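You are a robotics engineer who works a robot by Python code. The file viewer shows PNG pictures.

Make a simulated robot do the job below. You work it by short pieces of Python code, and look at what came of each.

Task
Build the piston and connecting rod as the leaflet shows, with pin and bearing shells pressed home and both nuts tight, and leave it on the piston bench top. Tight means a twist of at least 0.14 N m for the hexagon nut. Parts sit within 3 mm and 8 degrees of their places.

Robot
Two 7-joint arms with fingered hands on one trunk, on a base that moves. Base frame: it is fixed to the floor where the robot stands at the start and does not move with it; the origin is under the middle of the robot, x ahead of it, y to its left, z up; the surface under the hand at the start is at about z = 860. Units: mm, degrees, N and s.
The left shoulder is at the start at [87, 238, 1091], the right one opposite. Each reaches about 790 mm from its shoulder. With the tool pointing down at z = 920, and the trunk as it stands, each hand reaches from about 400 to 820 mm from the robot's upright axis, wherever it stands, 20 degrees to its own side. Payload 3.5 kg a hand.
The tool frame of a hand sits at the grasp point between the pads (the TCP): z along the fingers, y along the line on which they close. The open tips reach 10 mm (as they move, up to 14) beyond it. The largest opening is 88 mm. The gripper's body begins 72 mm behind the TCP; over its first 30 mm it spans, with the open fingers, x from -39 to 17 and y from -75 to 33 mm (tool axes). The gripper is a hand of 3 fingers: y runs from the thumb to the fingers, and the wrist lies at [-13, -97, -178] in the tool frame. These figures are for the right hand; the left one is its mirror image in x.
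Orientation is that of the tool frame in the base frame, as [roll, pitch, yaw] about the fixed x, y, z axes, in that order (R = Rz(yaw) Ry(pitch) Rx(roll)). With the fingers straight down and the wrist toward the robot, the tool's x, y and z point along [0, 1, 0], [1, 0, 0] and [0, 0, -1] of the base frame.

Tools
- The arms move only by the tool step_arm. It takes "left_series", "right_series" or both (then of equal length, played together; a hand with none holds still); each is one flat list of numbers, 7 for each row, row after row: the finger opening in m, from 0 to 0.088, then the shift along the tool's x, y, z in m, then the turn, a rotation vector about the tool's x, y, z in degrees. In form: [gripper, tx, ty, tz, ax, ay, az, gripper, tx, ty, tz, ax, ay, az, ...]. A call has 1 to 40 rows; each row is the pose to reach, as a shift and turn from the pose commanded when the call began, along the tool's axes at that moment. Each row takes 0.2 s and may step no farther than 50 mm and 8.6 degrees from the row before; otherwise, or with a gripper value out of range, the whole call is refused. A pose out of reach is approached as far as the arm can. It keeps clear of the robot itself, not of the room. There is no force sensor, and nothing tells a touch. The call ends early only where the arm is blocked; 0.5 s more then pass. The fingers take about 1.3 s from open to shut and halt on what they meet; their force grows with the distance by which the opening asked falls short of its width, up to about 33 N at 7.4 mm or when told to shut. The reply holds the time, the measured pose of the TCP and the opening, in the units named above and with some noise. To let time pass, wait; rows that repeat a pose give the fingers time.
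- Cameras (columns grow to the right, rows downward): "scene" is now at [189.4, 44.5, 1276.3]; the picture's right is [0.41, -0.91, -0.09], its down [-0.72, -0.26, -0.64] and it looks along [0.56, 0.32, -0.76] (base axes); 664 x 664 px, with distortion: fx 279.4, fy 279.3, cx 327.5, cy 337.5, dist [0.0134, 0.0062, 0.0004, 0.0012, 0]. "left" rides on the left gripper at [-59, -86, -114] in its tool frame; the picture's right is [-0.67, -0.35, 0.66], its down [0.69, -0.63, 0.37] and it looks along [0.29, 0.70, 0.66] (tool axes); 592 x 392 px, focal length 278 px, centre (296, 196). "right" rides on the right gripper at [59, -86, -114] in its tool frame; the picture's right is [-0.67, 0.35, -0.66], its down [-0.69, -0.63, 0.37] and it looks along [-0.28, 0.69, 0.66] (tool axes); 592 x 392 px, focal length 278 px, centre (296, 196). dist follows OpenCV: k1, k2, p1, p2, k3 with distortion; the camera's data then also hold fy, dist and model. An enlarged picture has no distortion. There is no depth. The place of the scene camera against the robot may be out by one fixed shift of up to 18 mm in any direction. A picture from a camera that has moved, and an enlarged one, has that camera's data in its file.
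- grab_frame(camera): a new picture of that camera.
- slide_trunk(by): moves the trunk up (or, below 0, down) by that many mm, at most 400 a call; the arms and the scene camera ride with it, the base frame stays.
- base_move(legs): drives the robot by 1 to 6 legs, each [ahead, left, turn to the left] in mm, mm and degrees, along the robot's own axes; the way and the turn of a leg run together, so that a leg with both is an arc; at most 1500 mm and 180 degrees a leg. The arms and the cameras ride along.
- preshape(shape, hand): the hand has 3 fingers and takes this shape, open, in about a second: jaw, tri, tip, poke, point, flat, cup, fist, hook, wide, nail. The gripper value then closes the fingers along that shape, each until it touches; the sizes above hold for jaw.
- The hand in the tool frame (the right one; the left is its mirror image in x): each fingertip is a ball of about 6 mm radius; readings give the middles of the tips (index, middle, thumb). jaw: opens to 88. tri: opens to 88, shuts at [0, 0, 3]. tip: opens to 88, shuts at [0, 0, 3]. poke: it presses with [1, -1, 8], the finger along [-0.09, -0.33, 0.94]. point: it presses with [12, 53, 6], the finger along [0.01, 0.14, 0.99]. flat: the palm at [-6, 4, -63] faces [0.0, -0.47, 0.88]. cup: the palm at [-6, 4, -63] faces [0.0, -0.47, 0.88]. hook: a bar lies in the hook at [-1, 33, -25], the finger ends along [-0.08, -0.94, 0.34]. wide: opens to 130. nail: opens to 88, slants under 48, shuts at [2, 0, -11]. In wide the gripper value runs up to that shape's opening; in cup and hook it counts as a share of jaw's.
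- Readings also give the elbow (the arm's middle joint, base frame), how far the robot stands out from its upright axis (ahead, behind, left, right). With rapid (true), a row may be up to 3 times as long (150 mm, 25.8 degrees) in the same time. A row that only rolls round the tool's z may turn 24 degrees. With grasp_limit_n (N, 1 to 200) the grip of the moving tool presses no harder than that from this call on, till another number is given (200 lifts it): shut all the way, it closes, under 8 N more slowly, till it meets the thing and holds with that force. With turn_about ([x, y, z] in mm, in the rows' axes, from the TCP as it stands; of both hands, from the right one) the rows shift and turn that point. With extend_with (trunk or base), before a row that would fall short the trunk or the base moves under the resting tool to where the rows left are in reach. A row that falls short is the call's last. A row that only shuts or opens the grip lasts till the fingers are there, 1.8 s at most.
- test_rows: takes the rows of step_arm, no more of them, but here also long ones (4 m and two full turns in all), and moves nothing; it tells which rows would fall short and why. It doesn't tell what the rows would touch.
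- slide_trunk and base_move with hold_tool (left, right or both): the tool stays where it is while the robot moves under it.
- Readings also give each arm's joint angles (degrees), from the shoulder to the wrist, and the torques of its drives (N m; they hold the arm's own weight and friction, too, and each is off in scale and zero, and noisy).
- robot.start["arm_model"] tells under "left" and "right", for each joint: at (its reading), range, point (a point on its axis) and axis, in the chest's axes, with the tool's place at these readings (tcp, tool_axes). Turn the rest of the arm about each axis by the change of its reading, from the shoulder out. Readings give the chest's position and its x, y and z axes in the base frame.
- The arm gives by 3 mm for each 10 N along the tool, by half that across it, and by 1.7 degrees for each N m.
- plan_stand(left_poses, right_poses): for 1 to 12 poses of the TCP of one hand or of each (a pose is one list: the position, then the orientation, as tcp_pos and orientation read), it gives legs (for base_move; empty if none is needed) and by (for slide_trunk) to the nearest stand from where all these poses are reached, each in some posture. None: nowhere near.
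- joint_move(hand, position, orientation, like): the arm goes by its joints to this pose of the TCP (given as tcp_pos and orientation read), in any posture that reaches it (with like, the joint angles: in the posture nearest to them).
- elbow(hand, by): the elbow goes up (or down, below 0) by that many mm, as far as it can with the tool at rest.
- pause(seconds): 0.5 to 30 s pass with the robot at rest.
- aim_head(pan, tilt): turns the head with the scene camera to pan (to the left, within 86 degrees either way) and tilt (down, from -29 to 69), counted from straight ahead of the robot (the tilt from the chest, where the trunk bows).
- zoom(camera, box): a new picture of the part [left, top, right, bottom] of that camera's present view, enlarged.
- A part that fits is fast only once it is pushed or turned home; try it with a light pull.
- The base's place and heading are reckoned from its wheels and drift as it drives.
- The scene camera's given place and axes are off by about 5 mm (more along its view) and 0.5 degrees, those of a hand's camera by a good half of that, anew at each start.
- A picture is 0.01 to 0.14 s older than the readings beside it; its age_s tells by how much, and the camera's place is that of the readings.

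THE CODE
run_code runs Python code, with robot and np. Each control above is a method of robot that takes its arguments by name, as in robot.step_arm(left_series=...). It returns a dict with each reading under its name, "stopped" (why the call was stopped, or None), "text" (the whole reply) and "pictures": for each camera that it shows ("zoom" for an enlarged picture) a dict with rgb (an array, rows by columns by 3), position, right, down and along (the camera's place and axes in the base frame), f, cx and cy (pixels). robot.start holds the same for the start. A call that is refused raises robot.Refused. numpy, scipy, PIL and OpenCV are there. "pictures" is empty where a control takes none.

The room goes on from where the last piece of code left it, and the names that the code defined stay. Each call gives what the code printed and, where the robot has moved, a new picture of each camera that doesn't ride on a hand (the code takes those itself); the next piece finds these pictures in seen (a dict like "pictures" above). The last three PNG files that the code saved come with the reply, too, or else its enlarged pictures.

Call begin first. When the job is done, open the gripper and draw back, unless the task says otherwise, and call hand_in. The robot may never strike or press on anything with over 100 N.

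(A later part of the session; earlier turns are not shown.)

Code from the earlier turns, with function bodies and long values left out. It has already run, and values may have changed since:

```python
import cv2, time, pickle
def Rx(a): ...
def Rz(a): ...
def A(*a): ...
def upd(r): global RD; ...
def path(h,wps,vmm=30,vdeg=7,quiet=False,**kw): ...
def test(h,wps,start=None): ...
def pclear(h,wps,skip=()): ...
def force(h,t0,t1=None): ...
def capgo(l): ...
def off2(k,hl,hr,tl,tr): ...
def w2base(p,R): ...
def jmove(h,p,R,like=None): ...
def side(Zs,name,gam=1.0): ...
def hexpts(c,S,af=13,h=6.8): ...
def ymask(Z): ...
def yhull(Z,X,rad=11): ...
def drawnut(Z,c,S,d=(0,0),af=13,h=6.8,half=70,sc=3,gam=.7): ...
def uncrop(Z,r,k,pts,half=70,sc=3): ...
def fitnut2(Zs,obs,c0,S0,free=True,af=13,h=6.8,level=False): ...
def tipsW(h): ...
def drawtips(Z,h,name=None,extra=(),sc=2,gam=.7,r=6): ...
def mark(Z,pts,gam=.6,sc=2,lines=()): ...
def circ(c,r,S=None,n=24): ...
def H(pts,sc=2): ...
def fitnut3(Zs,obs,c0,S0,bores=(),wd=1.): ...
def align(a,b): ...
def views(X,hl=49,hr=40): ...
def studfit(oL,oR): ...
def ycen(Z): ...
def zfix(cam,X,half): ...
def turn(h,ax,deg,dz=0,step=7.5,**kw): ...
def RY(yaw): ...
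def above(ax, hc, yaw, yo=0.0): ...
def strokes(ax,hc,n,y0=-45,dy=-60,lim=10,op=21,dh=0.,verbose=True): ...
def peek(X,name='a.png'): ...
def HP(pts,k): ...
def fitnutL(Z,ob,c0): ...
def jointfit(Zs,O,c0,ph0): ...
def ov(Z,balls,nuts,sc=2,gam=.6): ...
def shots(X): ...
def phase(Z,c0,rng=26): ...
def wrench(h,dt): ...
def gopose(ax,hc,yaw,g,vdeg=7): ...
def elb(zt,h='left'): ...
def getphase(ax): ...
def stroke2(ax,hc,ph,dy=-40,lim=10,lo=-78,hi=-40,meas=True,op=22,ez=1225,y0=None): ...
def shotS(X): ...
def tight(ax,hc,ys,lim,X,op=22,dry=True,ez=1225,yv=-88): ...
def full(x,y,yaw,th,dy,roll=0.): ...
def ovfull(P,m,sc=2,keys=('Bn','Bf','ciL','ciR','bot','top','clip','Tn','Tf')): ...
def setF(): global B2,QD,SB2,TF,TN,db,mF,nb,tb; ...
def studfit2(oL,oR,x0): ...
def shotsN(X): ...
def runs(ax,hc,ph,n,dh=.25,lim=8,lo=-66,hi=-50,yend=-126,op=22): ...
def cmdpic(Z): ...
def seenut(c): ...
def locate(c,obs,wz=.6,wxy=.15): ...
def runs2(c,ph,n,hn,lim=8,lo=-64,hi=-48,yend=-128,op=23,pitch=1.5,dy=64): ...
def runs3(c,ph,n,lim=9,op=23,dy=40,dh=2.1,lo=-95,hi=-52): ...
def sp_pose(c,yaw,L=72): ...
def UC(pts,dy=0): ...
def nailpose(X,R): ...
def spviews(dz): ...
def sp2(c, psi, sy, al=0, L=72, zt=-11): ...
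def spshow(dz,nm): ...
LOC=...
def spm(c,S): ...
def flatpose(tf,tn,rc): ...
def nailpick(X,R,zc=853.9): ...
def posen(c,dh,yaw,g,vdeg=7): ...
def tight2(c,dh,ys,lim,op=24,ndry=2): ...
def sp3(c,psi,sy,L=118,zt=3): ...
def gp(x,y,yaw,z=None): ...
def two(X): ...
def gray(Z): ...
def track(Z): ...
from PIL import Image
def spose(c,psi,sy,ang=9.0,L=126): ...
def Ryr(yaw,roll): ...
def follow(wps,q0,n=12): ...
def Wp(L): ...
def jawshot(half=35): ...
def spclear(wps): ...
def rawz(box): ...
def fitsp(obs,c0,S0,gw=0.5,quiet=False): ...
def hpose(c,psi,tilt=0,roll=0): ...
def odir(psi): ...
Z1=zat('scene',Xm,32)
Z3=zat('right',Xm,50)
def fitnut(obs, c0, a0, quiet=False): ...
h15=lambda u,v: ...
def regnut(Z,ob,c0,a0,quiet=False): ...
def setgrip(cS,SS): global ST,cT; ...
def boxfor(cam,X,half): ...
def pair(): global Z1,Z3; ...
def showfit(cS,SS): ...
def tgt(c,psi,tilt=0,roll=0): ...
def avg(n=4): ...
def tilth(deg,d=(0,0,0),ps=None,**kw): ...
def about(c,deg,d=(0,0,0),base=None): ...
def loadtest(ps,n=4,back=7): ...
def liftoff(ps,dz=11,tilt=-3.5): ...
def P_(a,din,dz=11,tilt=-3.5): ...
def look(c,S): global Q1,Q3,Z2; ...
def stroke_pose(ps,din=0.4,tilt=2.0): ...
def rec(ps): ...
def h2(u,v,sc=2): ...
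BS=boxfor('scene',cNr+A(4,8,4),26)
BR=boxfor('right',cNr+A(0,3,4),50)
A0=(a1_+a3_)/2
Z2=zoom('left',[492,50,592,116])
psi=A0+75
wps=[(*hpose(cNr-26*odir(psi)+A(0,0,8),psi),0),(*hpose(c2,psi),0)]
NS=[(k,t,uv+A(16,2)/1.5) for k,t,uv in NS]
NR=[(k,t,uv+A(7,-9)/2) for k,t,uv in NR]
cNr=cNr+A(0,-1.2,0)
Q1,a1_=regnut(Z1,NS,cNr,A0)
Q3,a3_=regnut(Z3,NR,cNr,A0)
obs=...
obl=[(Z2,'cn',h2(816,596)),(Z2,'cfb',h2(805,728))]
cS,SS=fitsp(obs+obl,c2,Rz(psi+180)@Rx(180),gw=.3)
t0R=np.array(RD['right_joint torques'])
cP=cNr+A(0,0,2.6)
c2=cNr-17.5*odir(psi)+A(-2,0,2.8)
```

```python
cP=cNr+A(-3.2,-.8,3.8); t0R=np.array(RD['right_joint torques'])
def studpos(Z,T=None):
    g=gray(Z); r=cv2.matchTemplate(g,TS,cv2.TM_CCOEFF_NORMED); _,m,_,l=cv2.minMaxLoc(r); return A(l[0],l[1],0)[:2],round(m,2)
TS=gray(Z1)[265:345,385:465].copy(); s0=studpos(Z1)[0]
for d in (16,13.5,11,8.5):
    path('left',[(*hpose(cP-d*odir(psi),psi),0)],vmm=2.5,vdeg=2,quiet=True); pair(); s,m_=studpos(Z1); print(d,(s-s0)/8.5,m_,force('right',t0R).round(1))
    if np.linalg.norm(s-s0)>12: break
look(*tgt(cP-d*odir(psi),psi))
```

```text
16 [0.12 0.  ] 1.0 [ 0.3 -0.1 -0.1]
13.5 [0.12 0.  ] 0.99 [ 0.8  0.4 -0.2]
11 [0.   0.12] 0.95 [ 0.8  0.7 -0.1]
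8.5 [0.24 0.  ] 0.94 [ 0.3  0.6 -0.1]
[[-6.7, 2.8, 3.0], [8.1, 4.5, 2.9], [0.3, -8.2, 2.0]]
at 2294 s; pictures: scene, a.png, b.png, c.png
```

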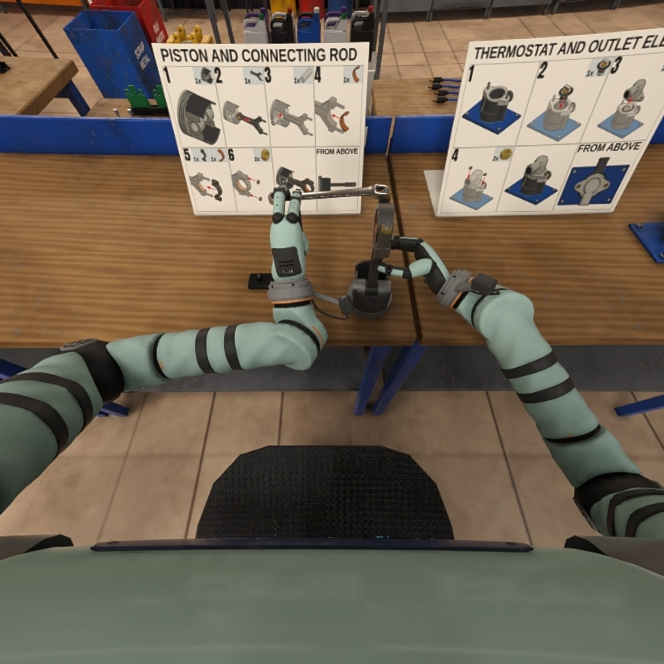

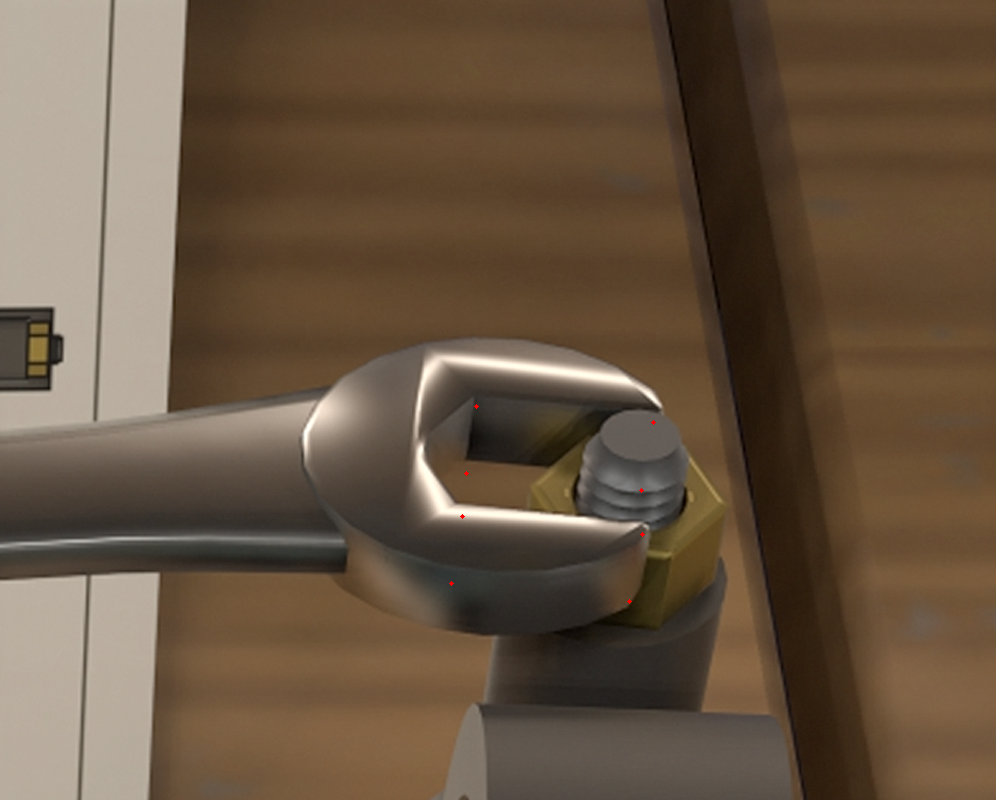

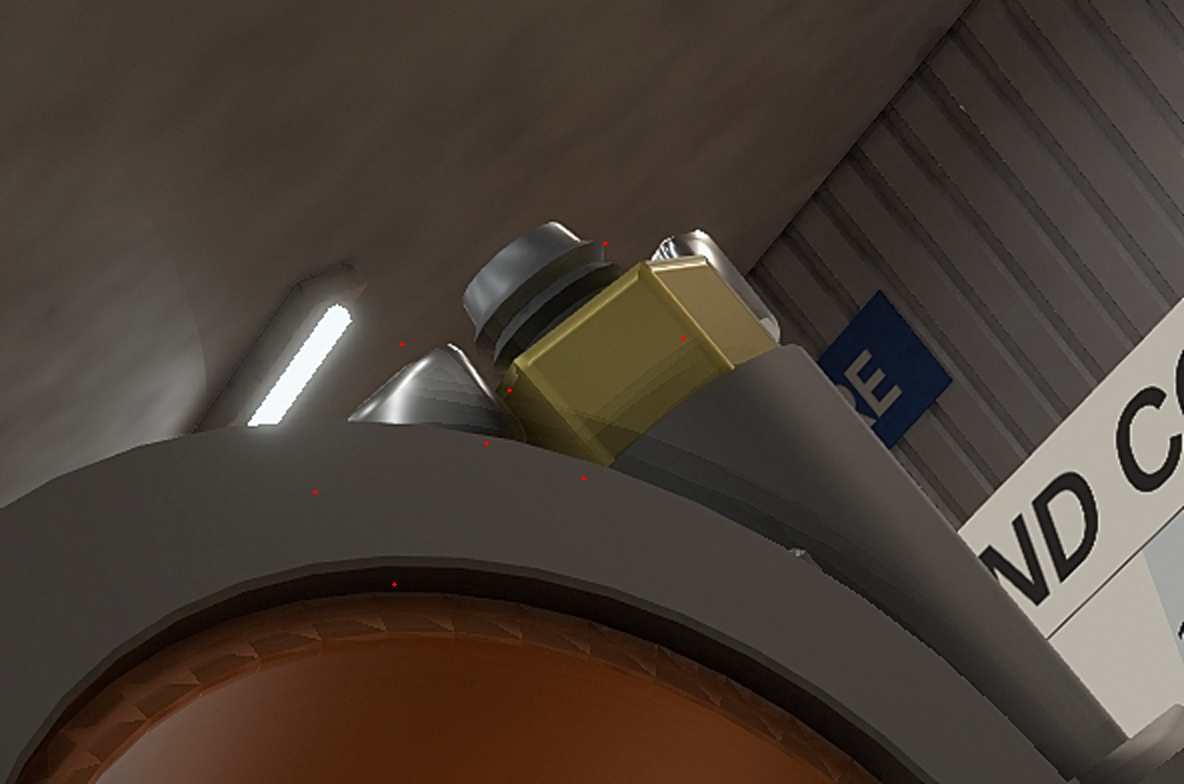

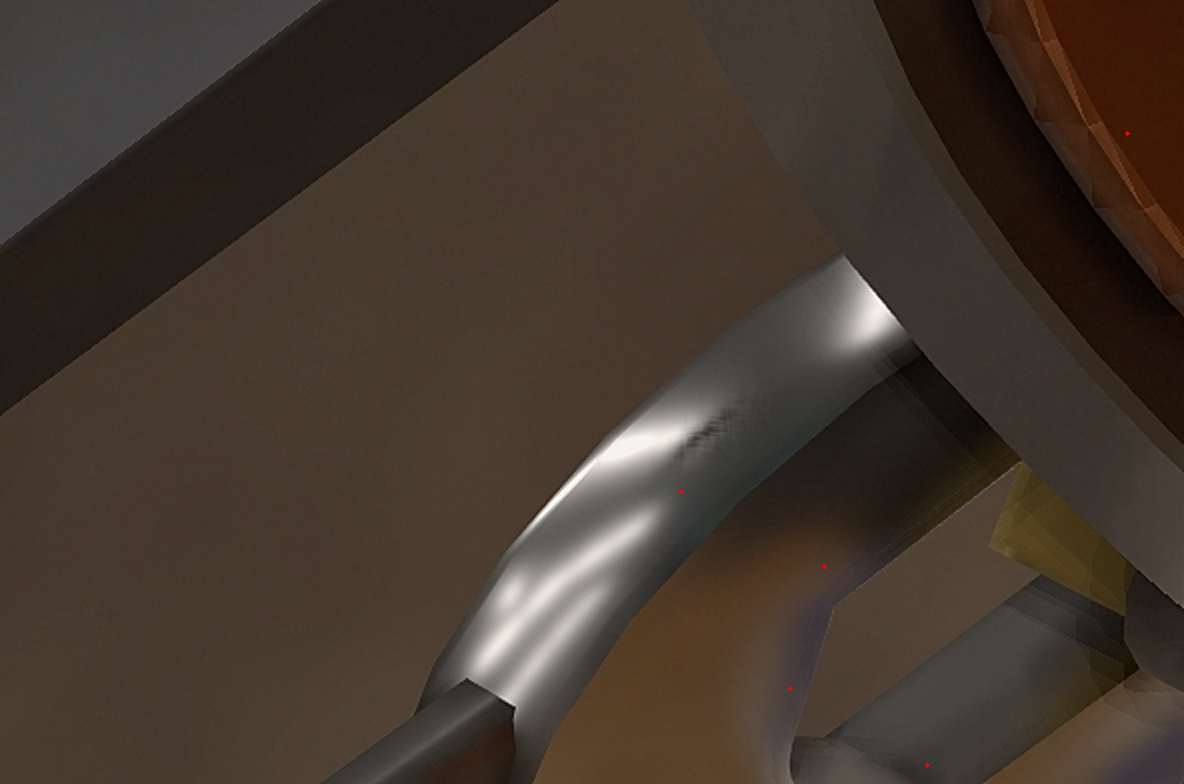

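```python
for d in (5,1.2):
    path('left',[(*hpose(cP-d*odir(psi),psi),0)],vmm=2.5,vdeg=2,quiet=True); pair(); s,m_=studpos(Z1); print(d,(s-s0)/8.5,m_,force('right',t0R).round(1))
    assert np.linalg.norm(s-s0)<14
cP=cP+A(0,0,-1.5)
def stroke_pose(ps,din=0.8,tilt=2.0):
    return hpose(cP-din*odir(ps)+A(0,0,-126*np.sin(np.radians(tilt))),ps,tilt)
path('left',[(*stroke_pose(psi),0)],vmm=2,vdeg=1.5,quiet=True)
t0L,t0R=avg(3); LOG=[]; ims=[]; rec(psi)
for ps in (psi-7,psi-14,psi-21):
    path('left',[(*stroke_pose(ps),0)],vmm=3.5,vdeg=1.6,quiet=True); rec(ps); s,m_=studpos(Z1); print('   stud',((s-s0)/8.5).round(1))
    if np.linalg.norm(force('right',t0R,LOG[-1]['tr'])[:2])>6 or np.linalg.norm(s-s0)>60: break
Image.fromarray(np.concatenate(ims,1)).save('a.png')
```

```text
5 [0.71 0.12] 0.9 [ 0.4  0.2 -0.1]
1.2 [0.24 0.  ] 0.83 [-0.  -0.4 -0.2]
95.1 R [-0.14 -0.15  0.08  0.   -0.   -0.02] [[-6.3, 4.7, 2.9], [8.1, 4.5, 2.9], [0.2, -7.0, 3.4]]
88.1 R [-2.19  0.31 -0.16  0.01  0.01 -0.1 ] [[-6.4, 3.2, 3.4], [7.1, 4.8, 3.1], [-0.2, -7.5, 1.4]]
   stud [ 7.9 22.6]
at 2300 s; pictures: scene, a.png
```

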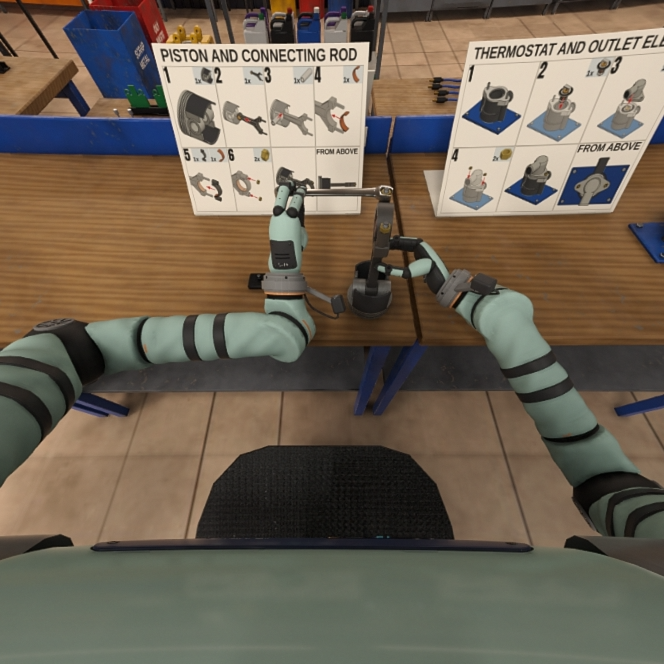

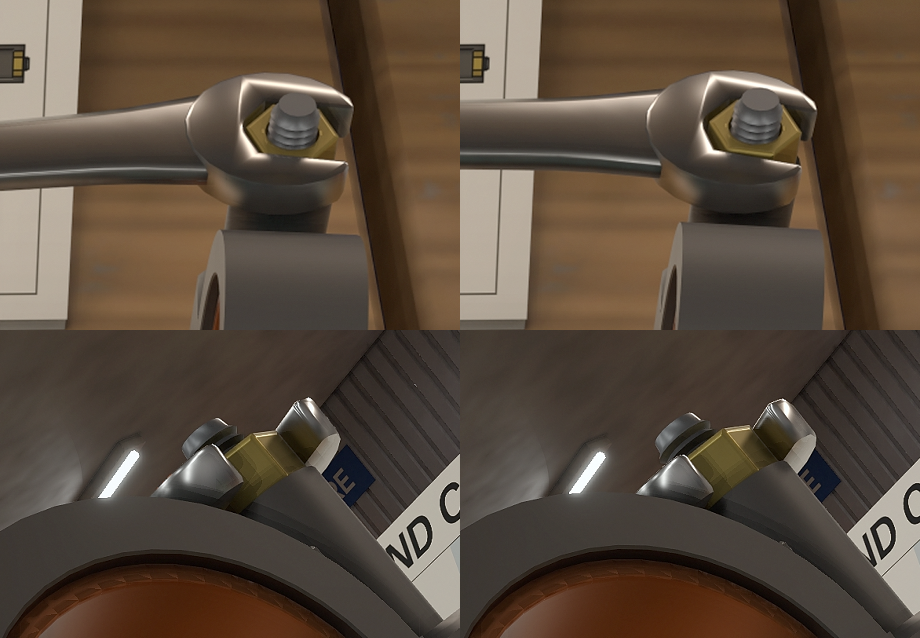

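```python
Zt=LOG[0]['Z1']; TS=gray(Zt)[274:345,388:458].copy(); s0=studpos(Zt)[0]; print(studpos(Z1)[0]-s0)
ims=ims[-1:]
for ps in (psi-14,psi-21,psi-28):
    path('left',[(*stroke_pose(ps),0)],vmm=3.5,vdeg=1.6,quiet=True); rec(ps); s,m_=studpos(Z1); print('   stud',((s-s0)/8.5).round(1),m_)
    if np.linalg.norm(force('right',t0R,LOG[-1]['tr'])[:2])>6.5 or np.linalg.norm(s-s0)>60: break
Image.fromarray(np.concatenate(ims,1)).save('a.png')
```

```text
[ 4. -6.]
81.1 R [-5.67 -0.22  0.29 -0.02 -0.02  0.01] [[-6.4, 3.2, 3.4], [7.1, 4.8, 3.1], [-0.2, -7.5, 1.4]]
   stud [ 0.9 -2.1] 0.93
74.1 R [-7.52 -0.38  1.76 -0.03 -0.04 -0.05] [[-6.4, 3.2, 3.4], [7.1, 4.8, 3.1], [-0.2, -7.5, 1.4]]
   stud [ 3.2 -2.4] 0.92
at 2304 s; pictures: scene, a.png
```

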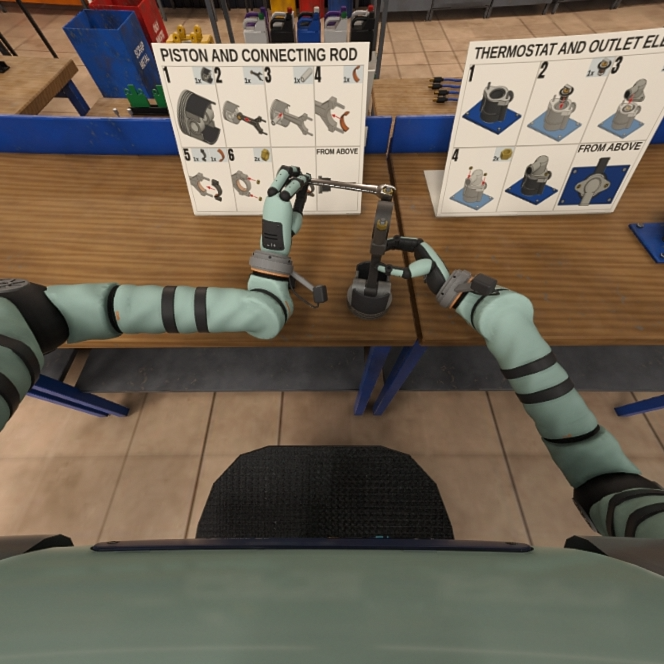

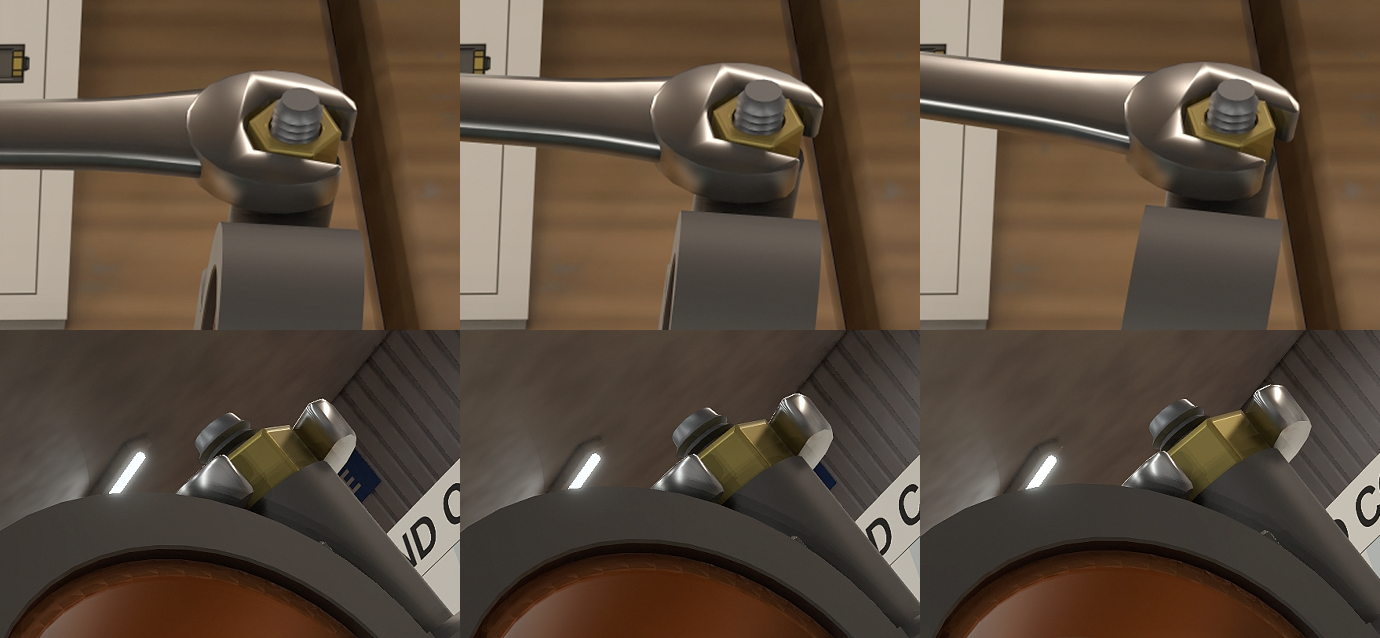

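```python
ims=ims[-1:]
for ps in (79,83,86,88):
    path('left',[(*stroke_pose(ps),0)],vmm=3.5,vdeg=1.6,quiet=True); rec(ps); s,m_=studpos(Z1); print('   stud',((s-s0)/8.5).round(1),m_)
    if force('right',t0R,LOG[-1]['tr'])[0]>-.6: break
Image.fromarray(np.concatenate(ims,1)).save('a.png'); Image.fromarray(mark(Z1,[],sc=1.5,gam=.8)).save('b.png')
```

```text
79 R [-0.99  0.66  1.65 -0.02 -0.03  0.18] [[-8.9, 3.3, 2.8], [7.1, 4.8, 3.1], [-0.2, -7.5, 1.4]]
   stud [ 2.  -0.9] 0.96
83 R [ 0.04 -0.01  1.49 -0.01 -0.02  0.03] [[-8.9, 3.3, 2.8], [7.1, 4.8, 3.1], [-0.2, -7.5, 1.4]]
   stud [ 1.3 -0.4] 0.94
at 2307 s; pictures: scene, a.png, b.png
```

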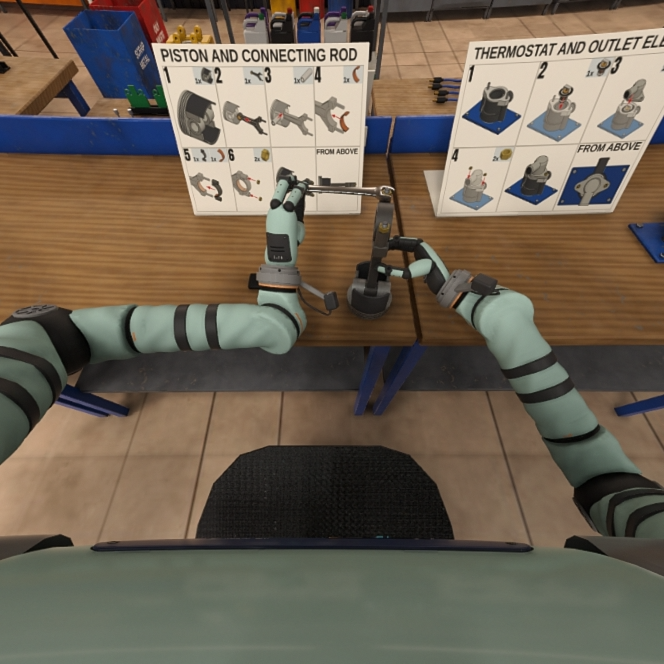

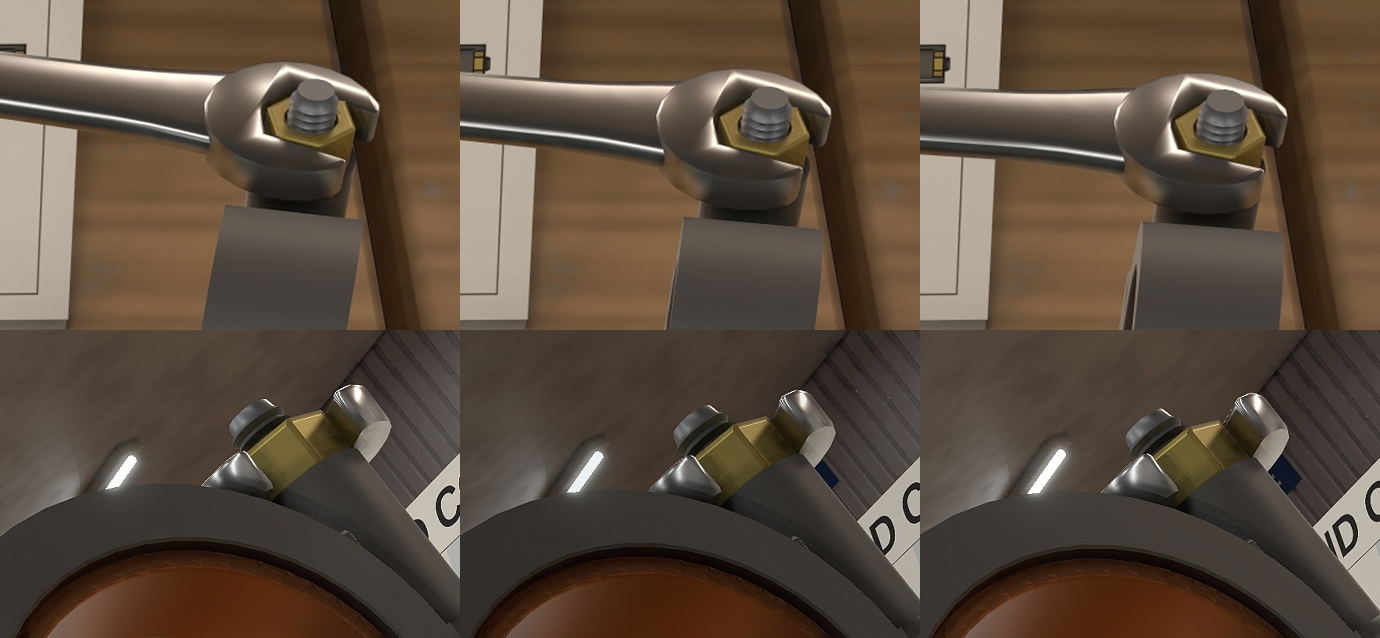

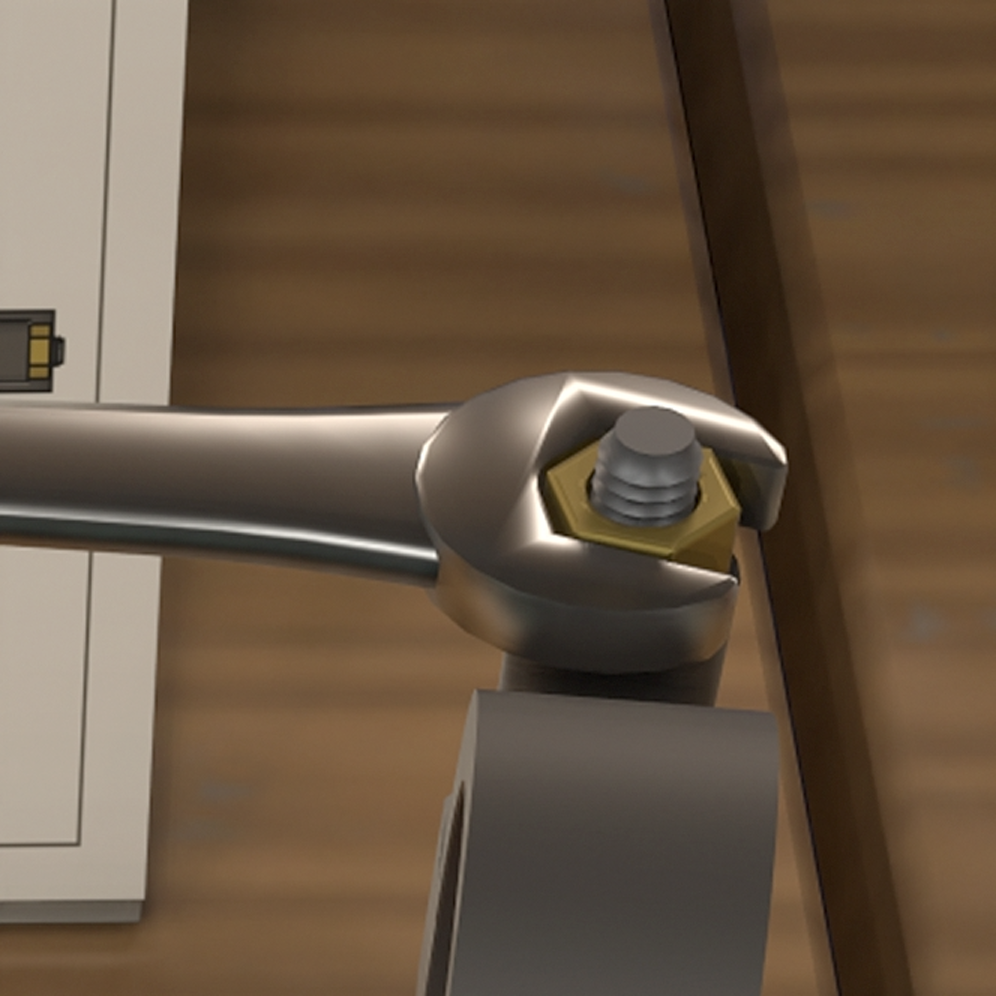

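```python
cP=cP+A(.5,-1,0)
path('left',[P_(84.5,1.2,2,0),P_(86,1.8,6,-1.5),P_(84.5,.8,9,-3),P_(86,1.8,11,-3.5),P_(84.5,.8,11,-3.5),P_(86,1.8,11,-3.5)],vmm=2.5,vdeg=1.2); print(force('right',t0R).round(1))
look(*tgt(cP+A(0,0,18),86))
```

```text
left p [ 510.26  -91.68 1091.09] z [ 0.98 -0.16  0.08] y [-0.04  0.22  0.97] open 0.6 err [ 0.48 -0.01  0.02] filt [-0.41 -0.02  0.11] [ 0.01  0.08 -0.31] q [55, 32, -73, 110, 70, 106, -104]
[-0.1 -0.2  2.7]
[[-6.2, 3.9, 2.7], [6.9, 6.2, 3.0], [-1.6, -7.4, 1.5]]
at 2310 s; pictures: scene, a.png, b.png, c.png
```

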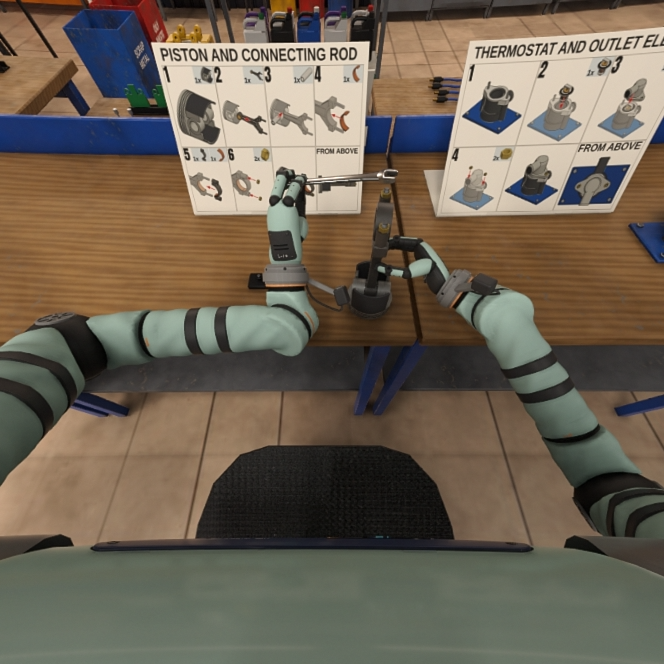

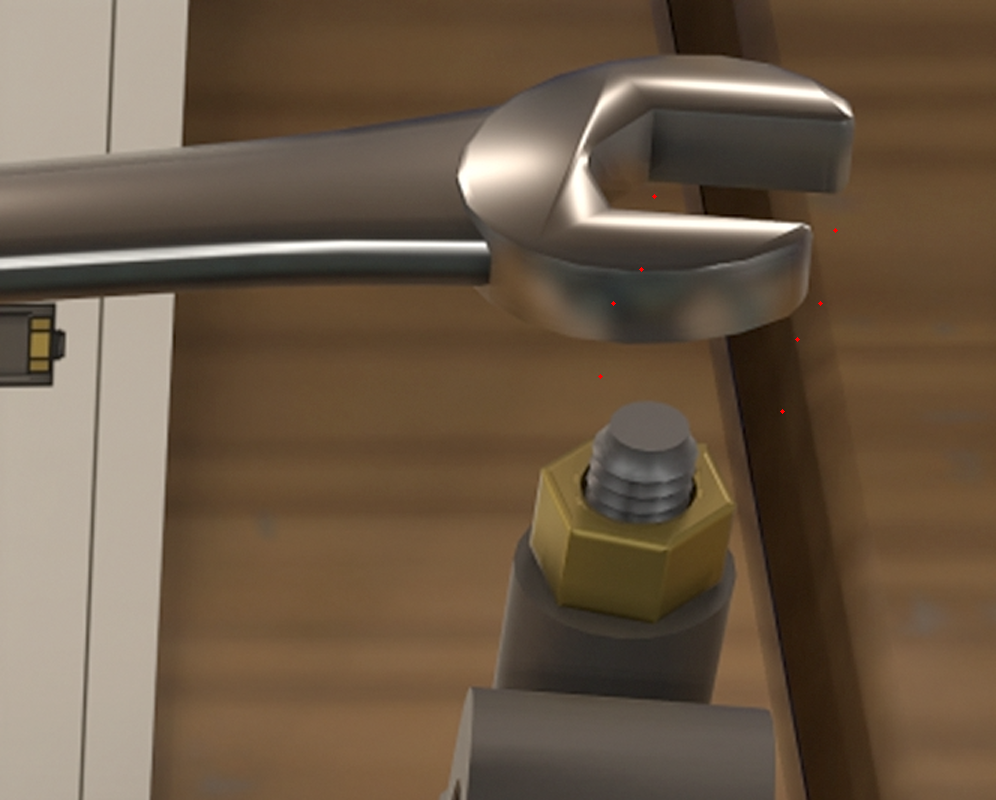

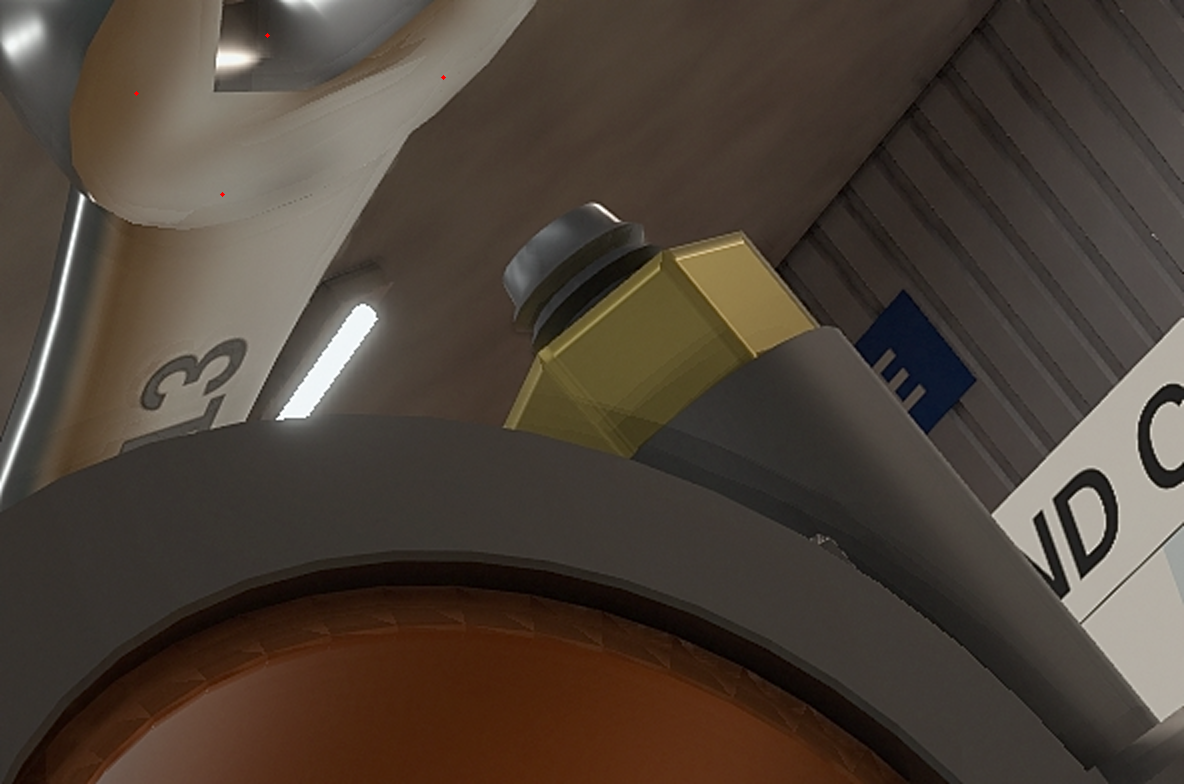

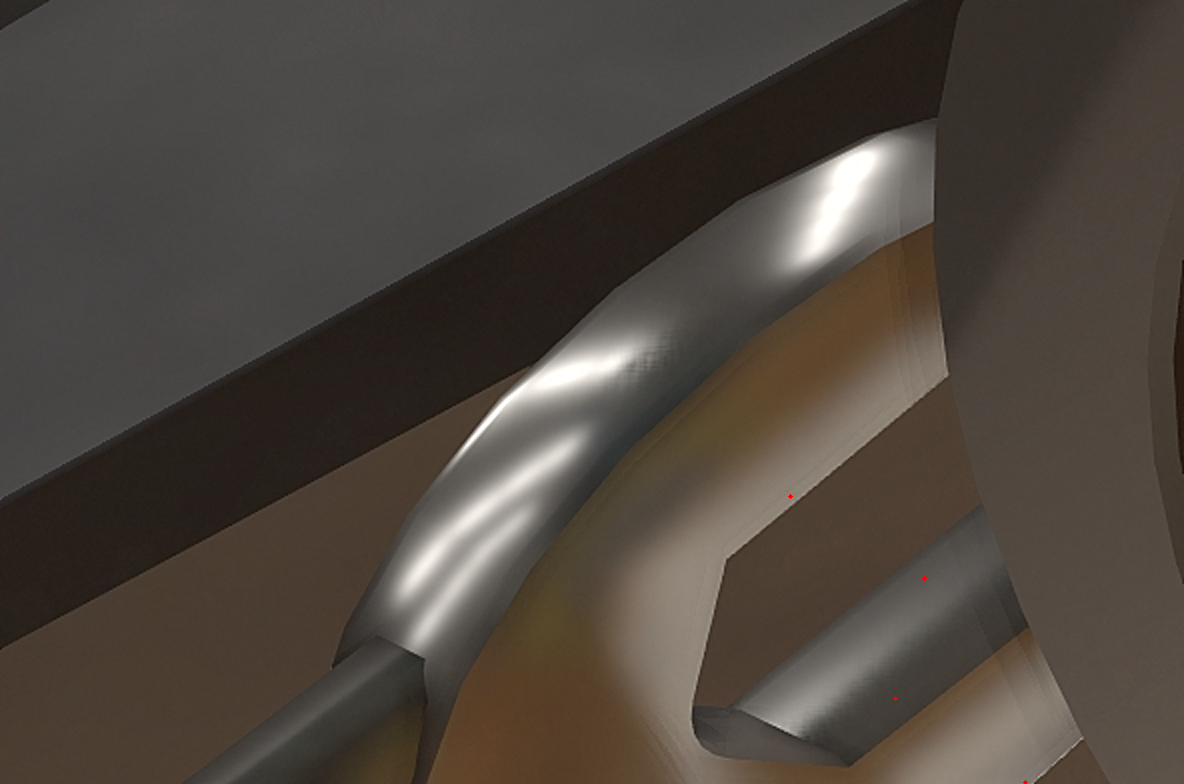

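```python
obs=[(Q1,'cnb',h15(610,211)),(Q1,'cfb',h15(654,111)),(Q1,'tnb',h15(808,227)),(Q1,'tfb',h15(846,116)),(Q1,'cf',h15(650,180)),(Q1,'tf',h15(836,192)),(Q3,'cn',h2(214,92))]
obl=[(Z2,'cn',h2(727,559)),(Z2,'cfb',h2(733,709)),(Z2,'cf',h2(850,766))]
cS,SS=fitsp(obs+obl,cP+A(0,0,24),Rz(86+180)@Rx(180),gw=.3); setgrip(cS,SS)
farstate=dict(c=cNr.copy(),BS=BS,BR=BR)
cNr=A(434.5,-212,1074.7); psi=122
c2=cNr-24*odir(psi)+A(0,0,12)
wps=[(*hpose(A(495,-185,1100),90),0),(*hpose(A(455,-180,1095),105),0),(*hpose(c2,psi),0)]
print(pclear('left',wps),test('left',wps+[(*hpose(cNr,psi),0),(*hpose(cNr,psi-35),0)]),pclear('left',wps+[(*hpose(cNr,psi),0),(*hpose(cNr,psi-35),0)]))
BS=boxfor('scene',cNr+A(0,8,2),28); BR=[10.,115.,140.,201.]; pair()
Image.fromarray(mark(Z1,[cNr],sc=1.5,gam=.8)).save('a.png'); Image.fromarray(mark(Z3,[cNr],sc=2,gam=.8)).save('b.png')
```

```text
rms 0.43 c [ 505.8 -218.2 1100.9] shank [-0.04 -0.99  0.09] normal [-0.03 -0.08 -1.  ] in tool [-124.4  -18.5   17. ] grip err [ 0.7 -0.4  0.3]
(54.2, 'rod') every row is in reach
left fingertips at the last pose, as now bent (base frame): [[432.0, 219.0, 1080.0], [432.0, 233.0, 1081.0], [432.0, 224.0, 1069.0]] (54.2, 'rod')
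at 2310 s; pictures: scene, a.png, b.png
```

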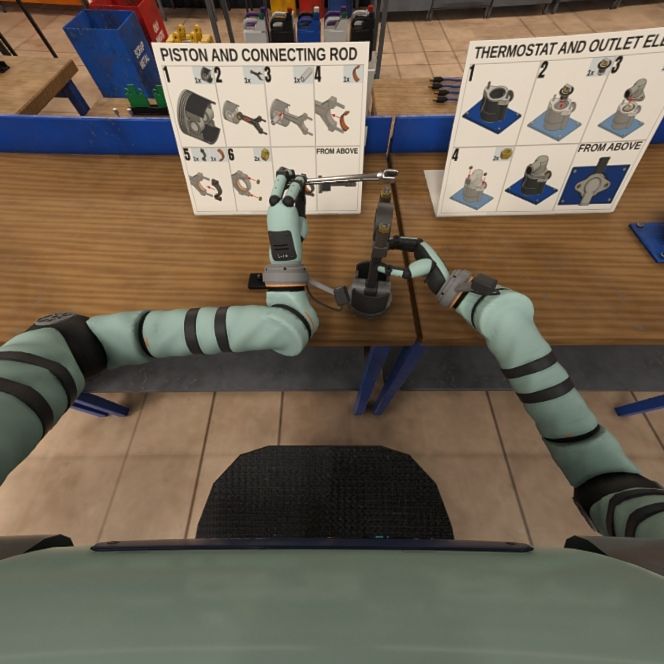

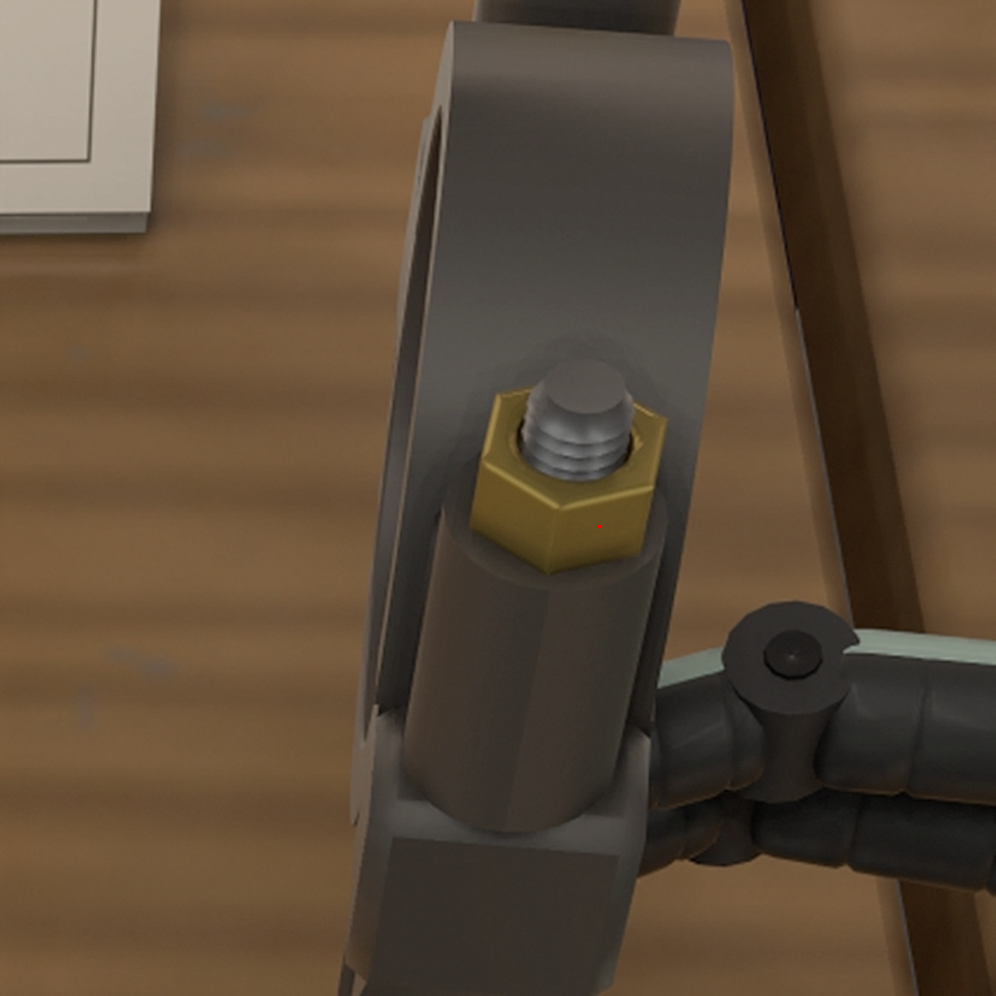

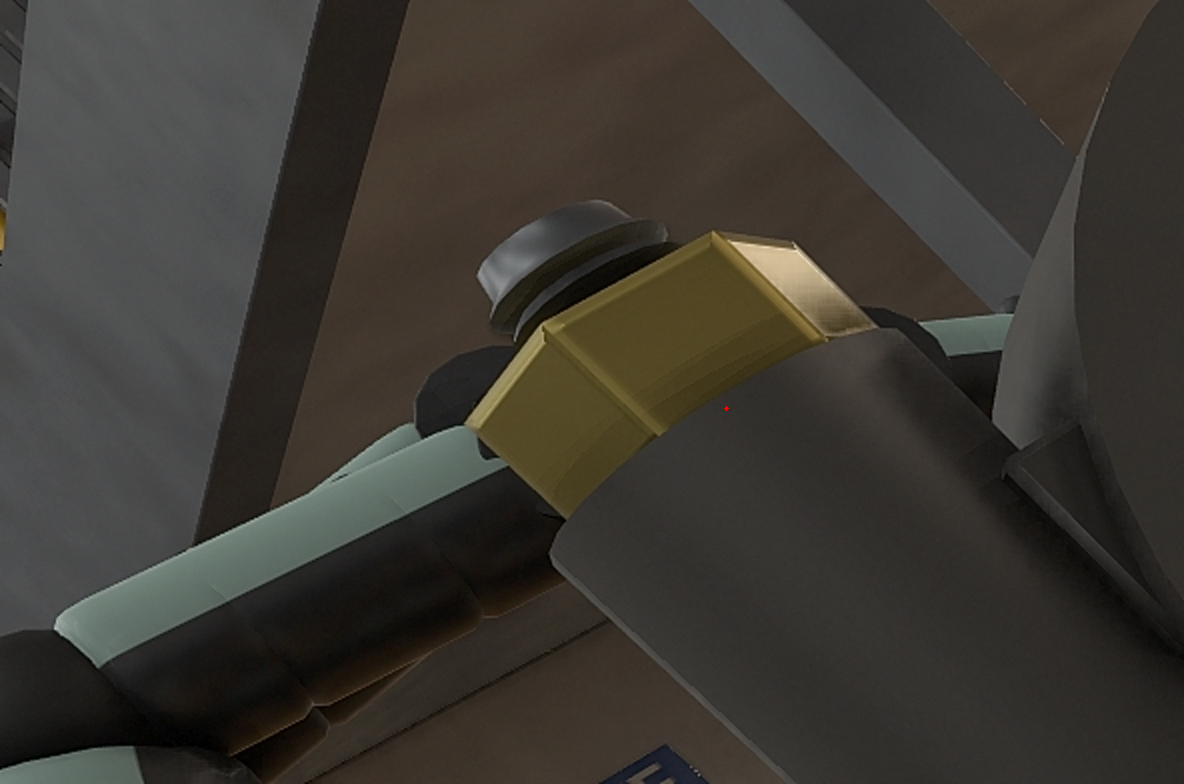

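```python
NS=[(1,1,h15(497,395)),(2,1,h15(483,459)),(3,1,h15(557,508)),(4,1,h15(654,488)),(5,1,h15(667,421)),(2,0,h15(470,526)),(3,0,h15(548,573)),(4,0,h15(641,555))]
NR=[(3,1,h2(466,424)),(4,1,h2(543,325)),(5,1,h2(714,231)),(6,1,h2(795,243)),(4,0,h2(656,437)),(5,0,h2(828,338))]
cNr=A(432.5,-210.3,1074.7)
Q1,a1_=regnut(Z1,NS,cNr,-13); Q3,a3_=regnut(Z3,NR,cNr,-13); A0=(a1_+a3_)/2; psi=A0+135; print(psi)
c2=cNr-22*odir(psi)+A(0,0,10)
wps=[(*hpose(A(495,-185,1100),90),0),(*hpose(A(455,-178,1095),105),0),(*hpose(c2,psi),0)]
print(pclear('left',wps),test('left',wps+[(*hpose(cNr,psi),0),(*hpose(cNr,psi-35),0)]))
path('left',wps,vmm=9,vdeg=3.5)
def look(c,S):
    global Q1,Q3
    pair(); Q1,_=regnut(Z1,NS,cNr,A0,1); Q3,_=regnut(Z3,NR,cNr,A0,1)
    m=spm(c,S); P_=np.array([m[k] for k in LOC if k[0]!='r'])
    Image.fromarray(mark(Q1,[P_],sc=1.5,gam=.8)[:800]).save('a.png'); Image.fromarray(mark(Q3,[P_],sc=2,gam=.8)).save('b.png'); print(RD['left_fingertips'])
look(*tgt(c2,psi))
```

```text
reg rms 0.11 shift [0.9 5.3] corner dir -14.4
reg rms 0.17 shift [-0.7  2.8] corner dir -14.5
120.5381307798877
(54.2, 'rod') every row is in reach
left fingertips at the last pose, as now bent (base frame): [[433.0, 221.0, 1080.0], [433.0, 235.0, 1081.0], [433.0, 226.0, 1069.0]]
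left p [ 361.4   -80.42 1085.06] z [0.91 0.4  0.09] y [-0.13  0.08  0.99] open 0.8 err [ 0.13 -0.33 -0.67] filt [ 0.02 -0.27 -0.51] [ 0.36  0.21 -0.08] q [25, 8, -67, 116, 31, 108, -146]
[[-8.4, 4.2, 3.5], [6.9, 6.2, 3.0], [-1.6, -7.4, 1.5]]
at 2315 s; pictures: scene, a.png, b.png
```

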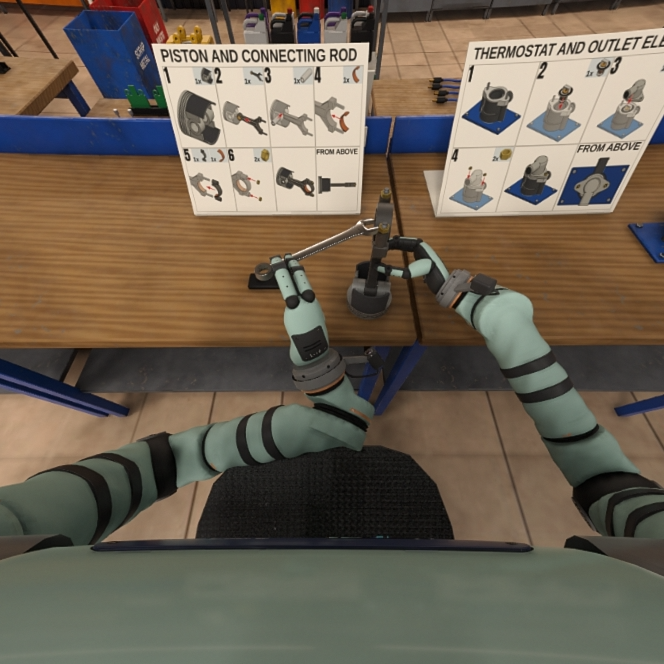

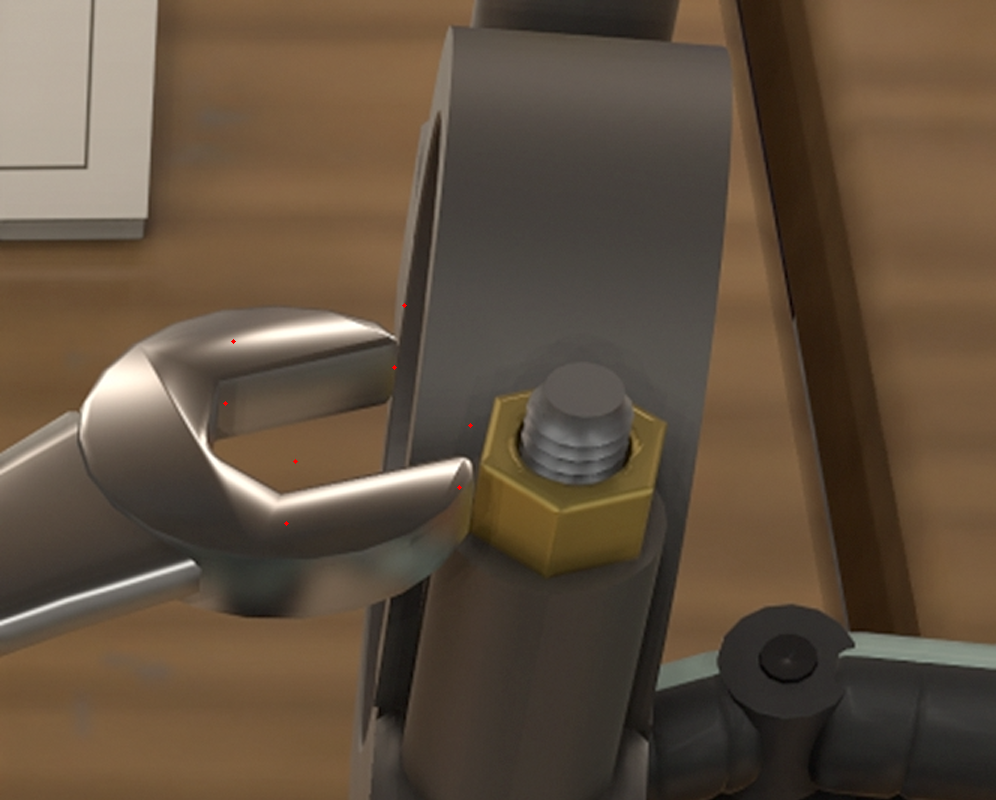

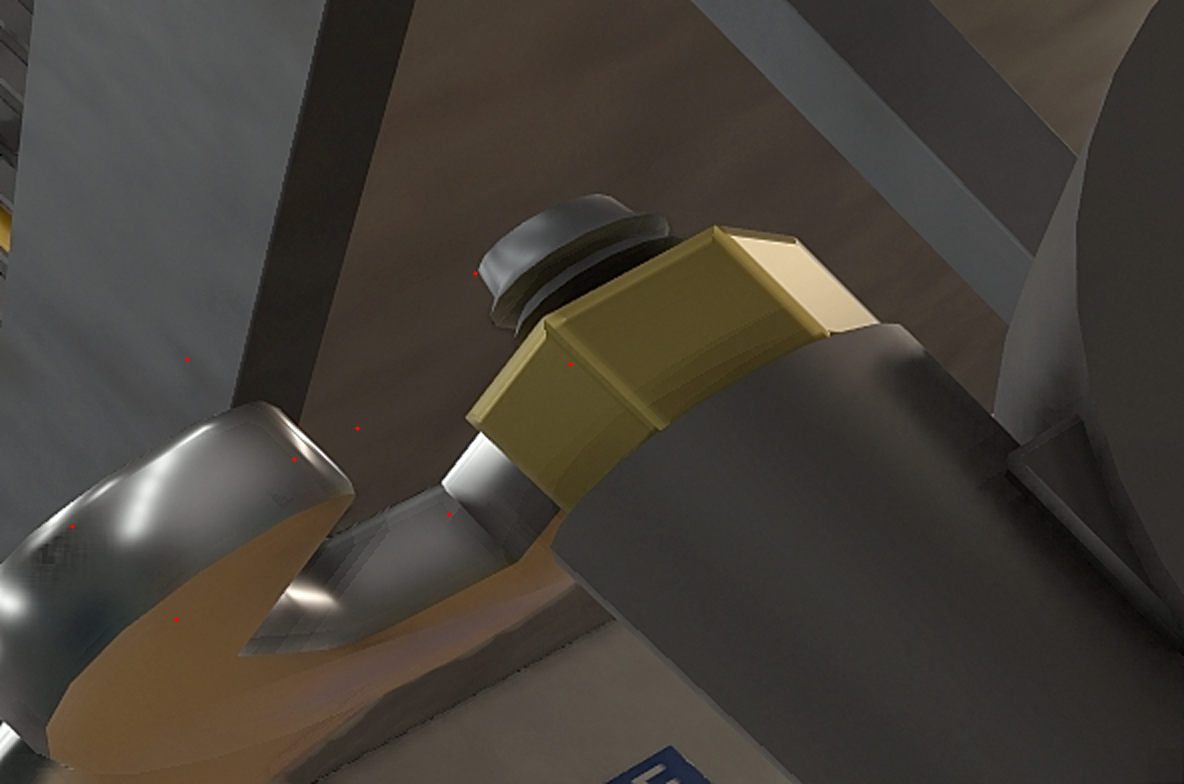

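```python
NS=[(k,t,uv+A(0,3)/1.5) for k,t,uv in NS]; NR=[(k,t,uv+A(2,-5)/2) for k,t,uv in NR]
Q1,a1_=regnut(Z1,NS,cNr,A0); Q3,a3_=regnut(Z3,NR,cNr,A0)
obs=[(Q1,'cnb',h15(280,494)),(Q1,'cfb',h15(221,381)),(Q1,'tnb',h15(465,457)),(Q1,'cf',h15(215,441)),(Q1,'tf',h15(390,400)),(Q1,'tfb',h15(395,340)),(Q3,'cn',h2(240,656)),(Q3,'cfb',h2(442,483)),(Q3,'cf',h2(516,564)),(Q3,'tn',h2(354,493)),(Q3,'tnb',h2(262,402))]
cS,SS=fitsp(obs,c2,Rz(psi+180)@Rx(180),gw=.3); showfit(cS,SS); setgrip(cS,SS)
c2=cNr-16.5*odir(psi)+A(0,0,2.3)
path('left',[(*hpose(c2,psi),0)],vmm=3,vdeg=2)
look(*tgt(c2,psi))
```

```text
reg rms 0.11 shift [0.3 5.5] corner dir -14.5
reg rms 0.17 shift [-0.8  2.9] corner dir -14.6
rms 0.2 c [ 427.2 -188.9 1081.5] shank [ 0.51 -0.86 -0.01] normal [-0.06 -0.02 -1.  ] in tool [-124.2  -20.2   16.6] grip err [ 0.5 -0.  -1. ]
rel [-5.3 21.4  6.8] psi 120.8 pitch -0.7 roll 3.3
left p [ 362.33  -85.2  1078.78] z [0.91 0.4  0.15] y [-0.19  0.06  0.98] open 0.8 err [-0.5   0.8  -0.87] filt [-0.23  0.26 -0.68] [-0.09 -0.2   0.12] q [26, 9, -67, 112, 27, 110, -143]
[[-8.4, 4.2, 3.5], [6.9, 6.2, 3.0], [-1.6, -7.4, 1.5]]
at 2316 s; pictures: scene, a.png, b.png
```

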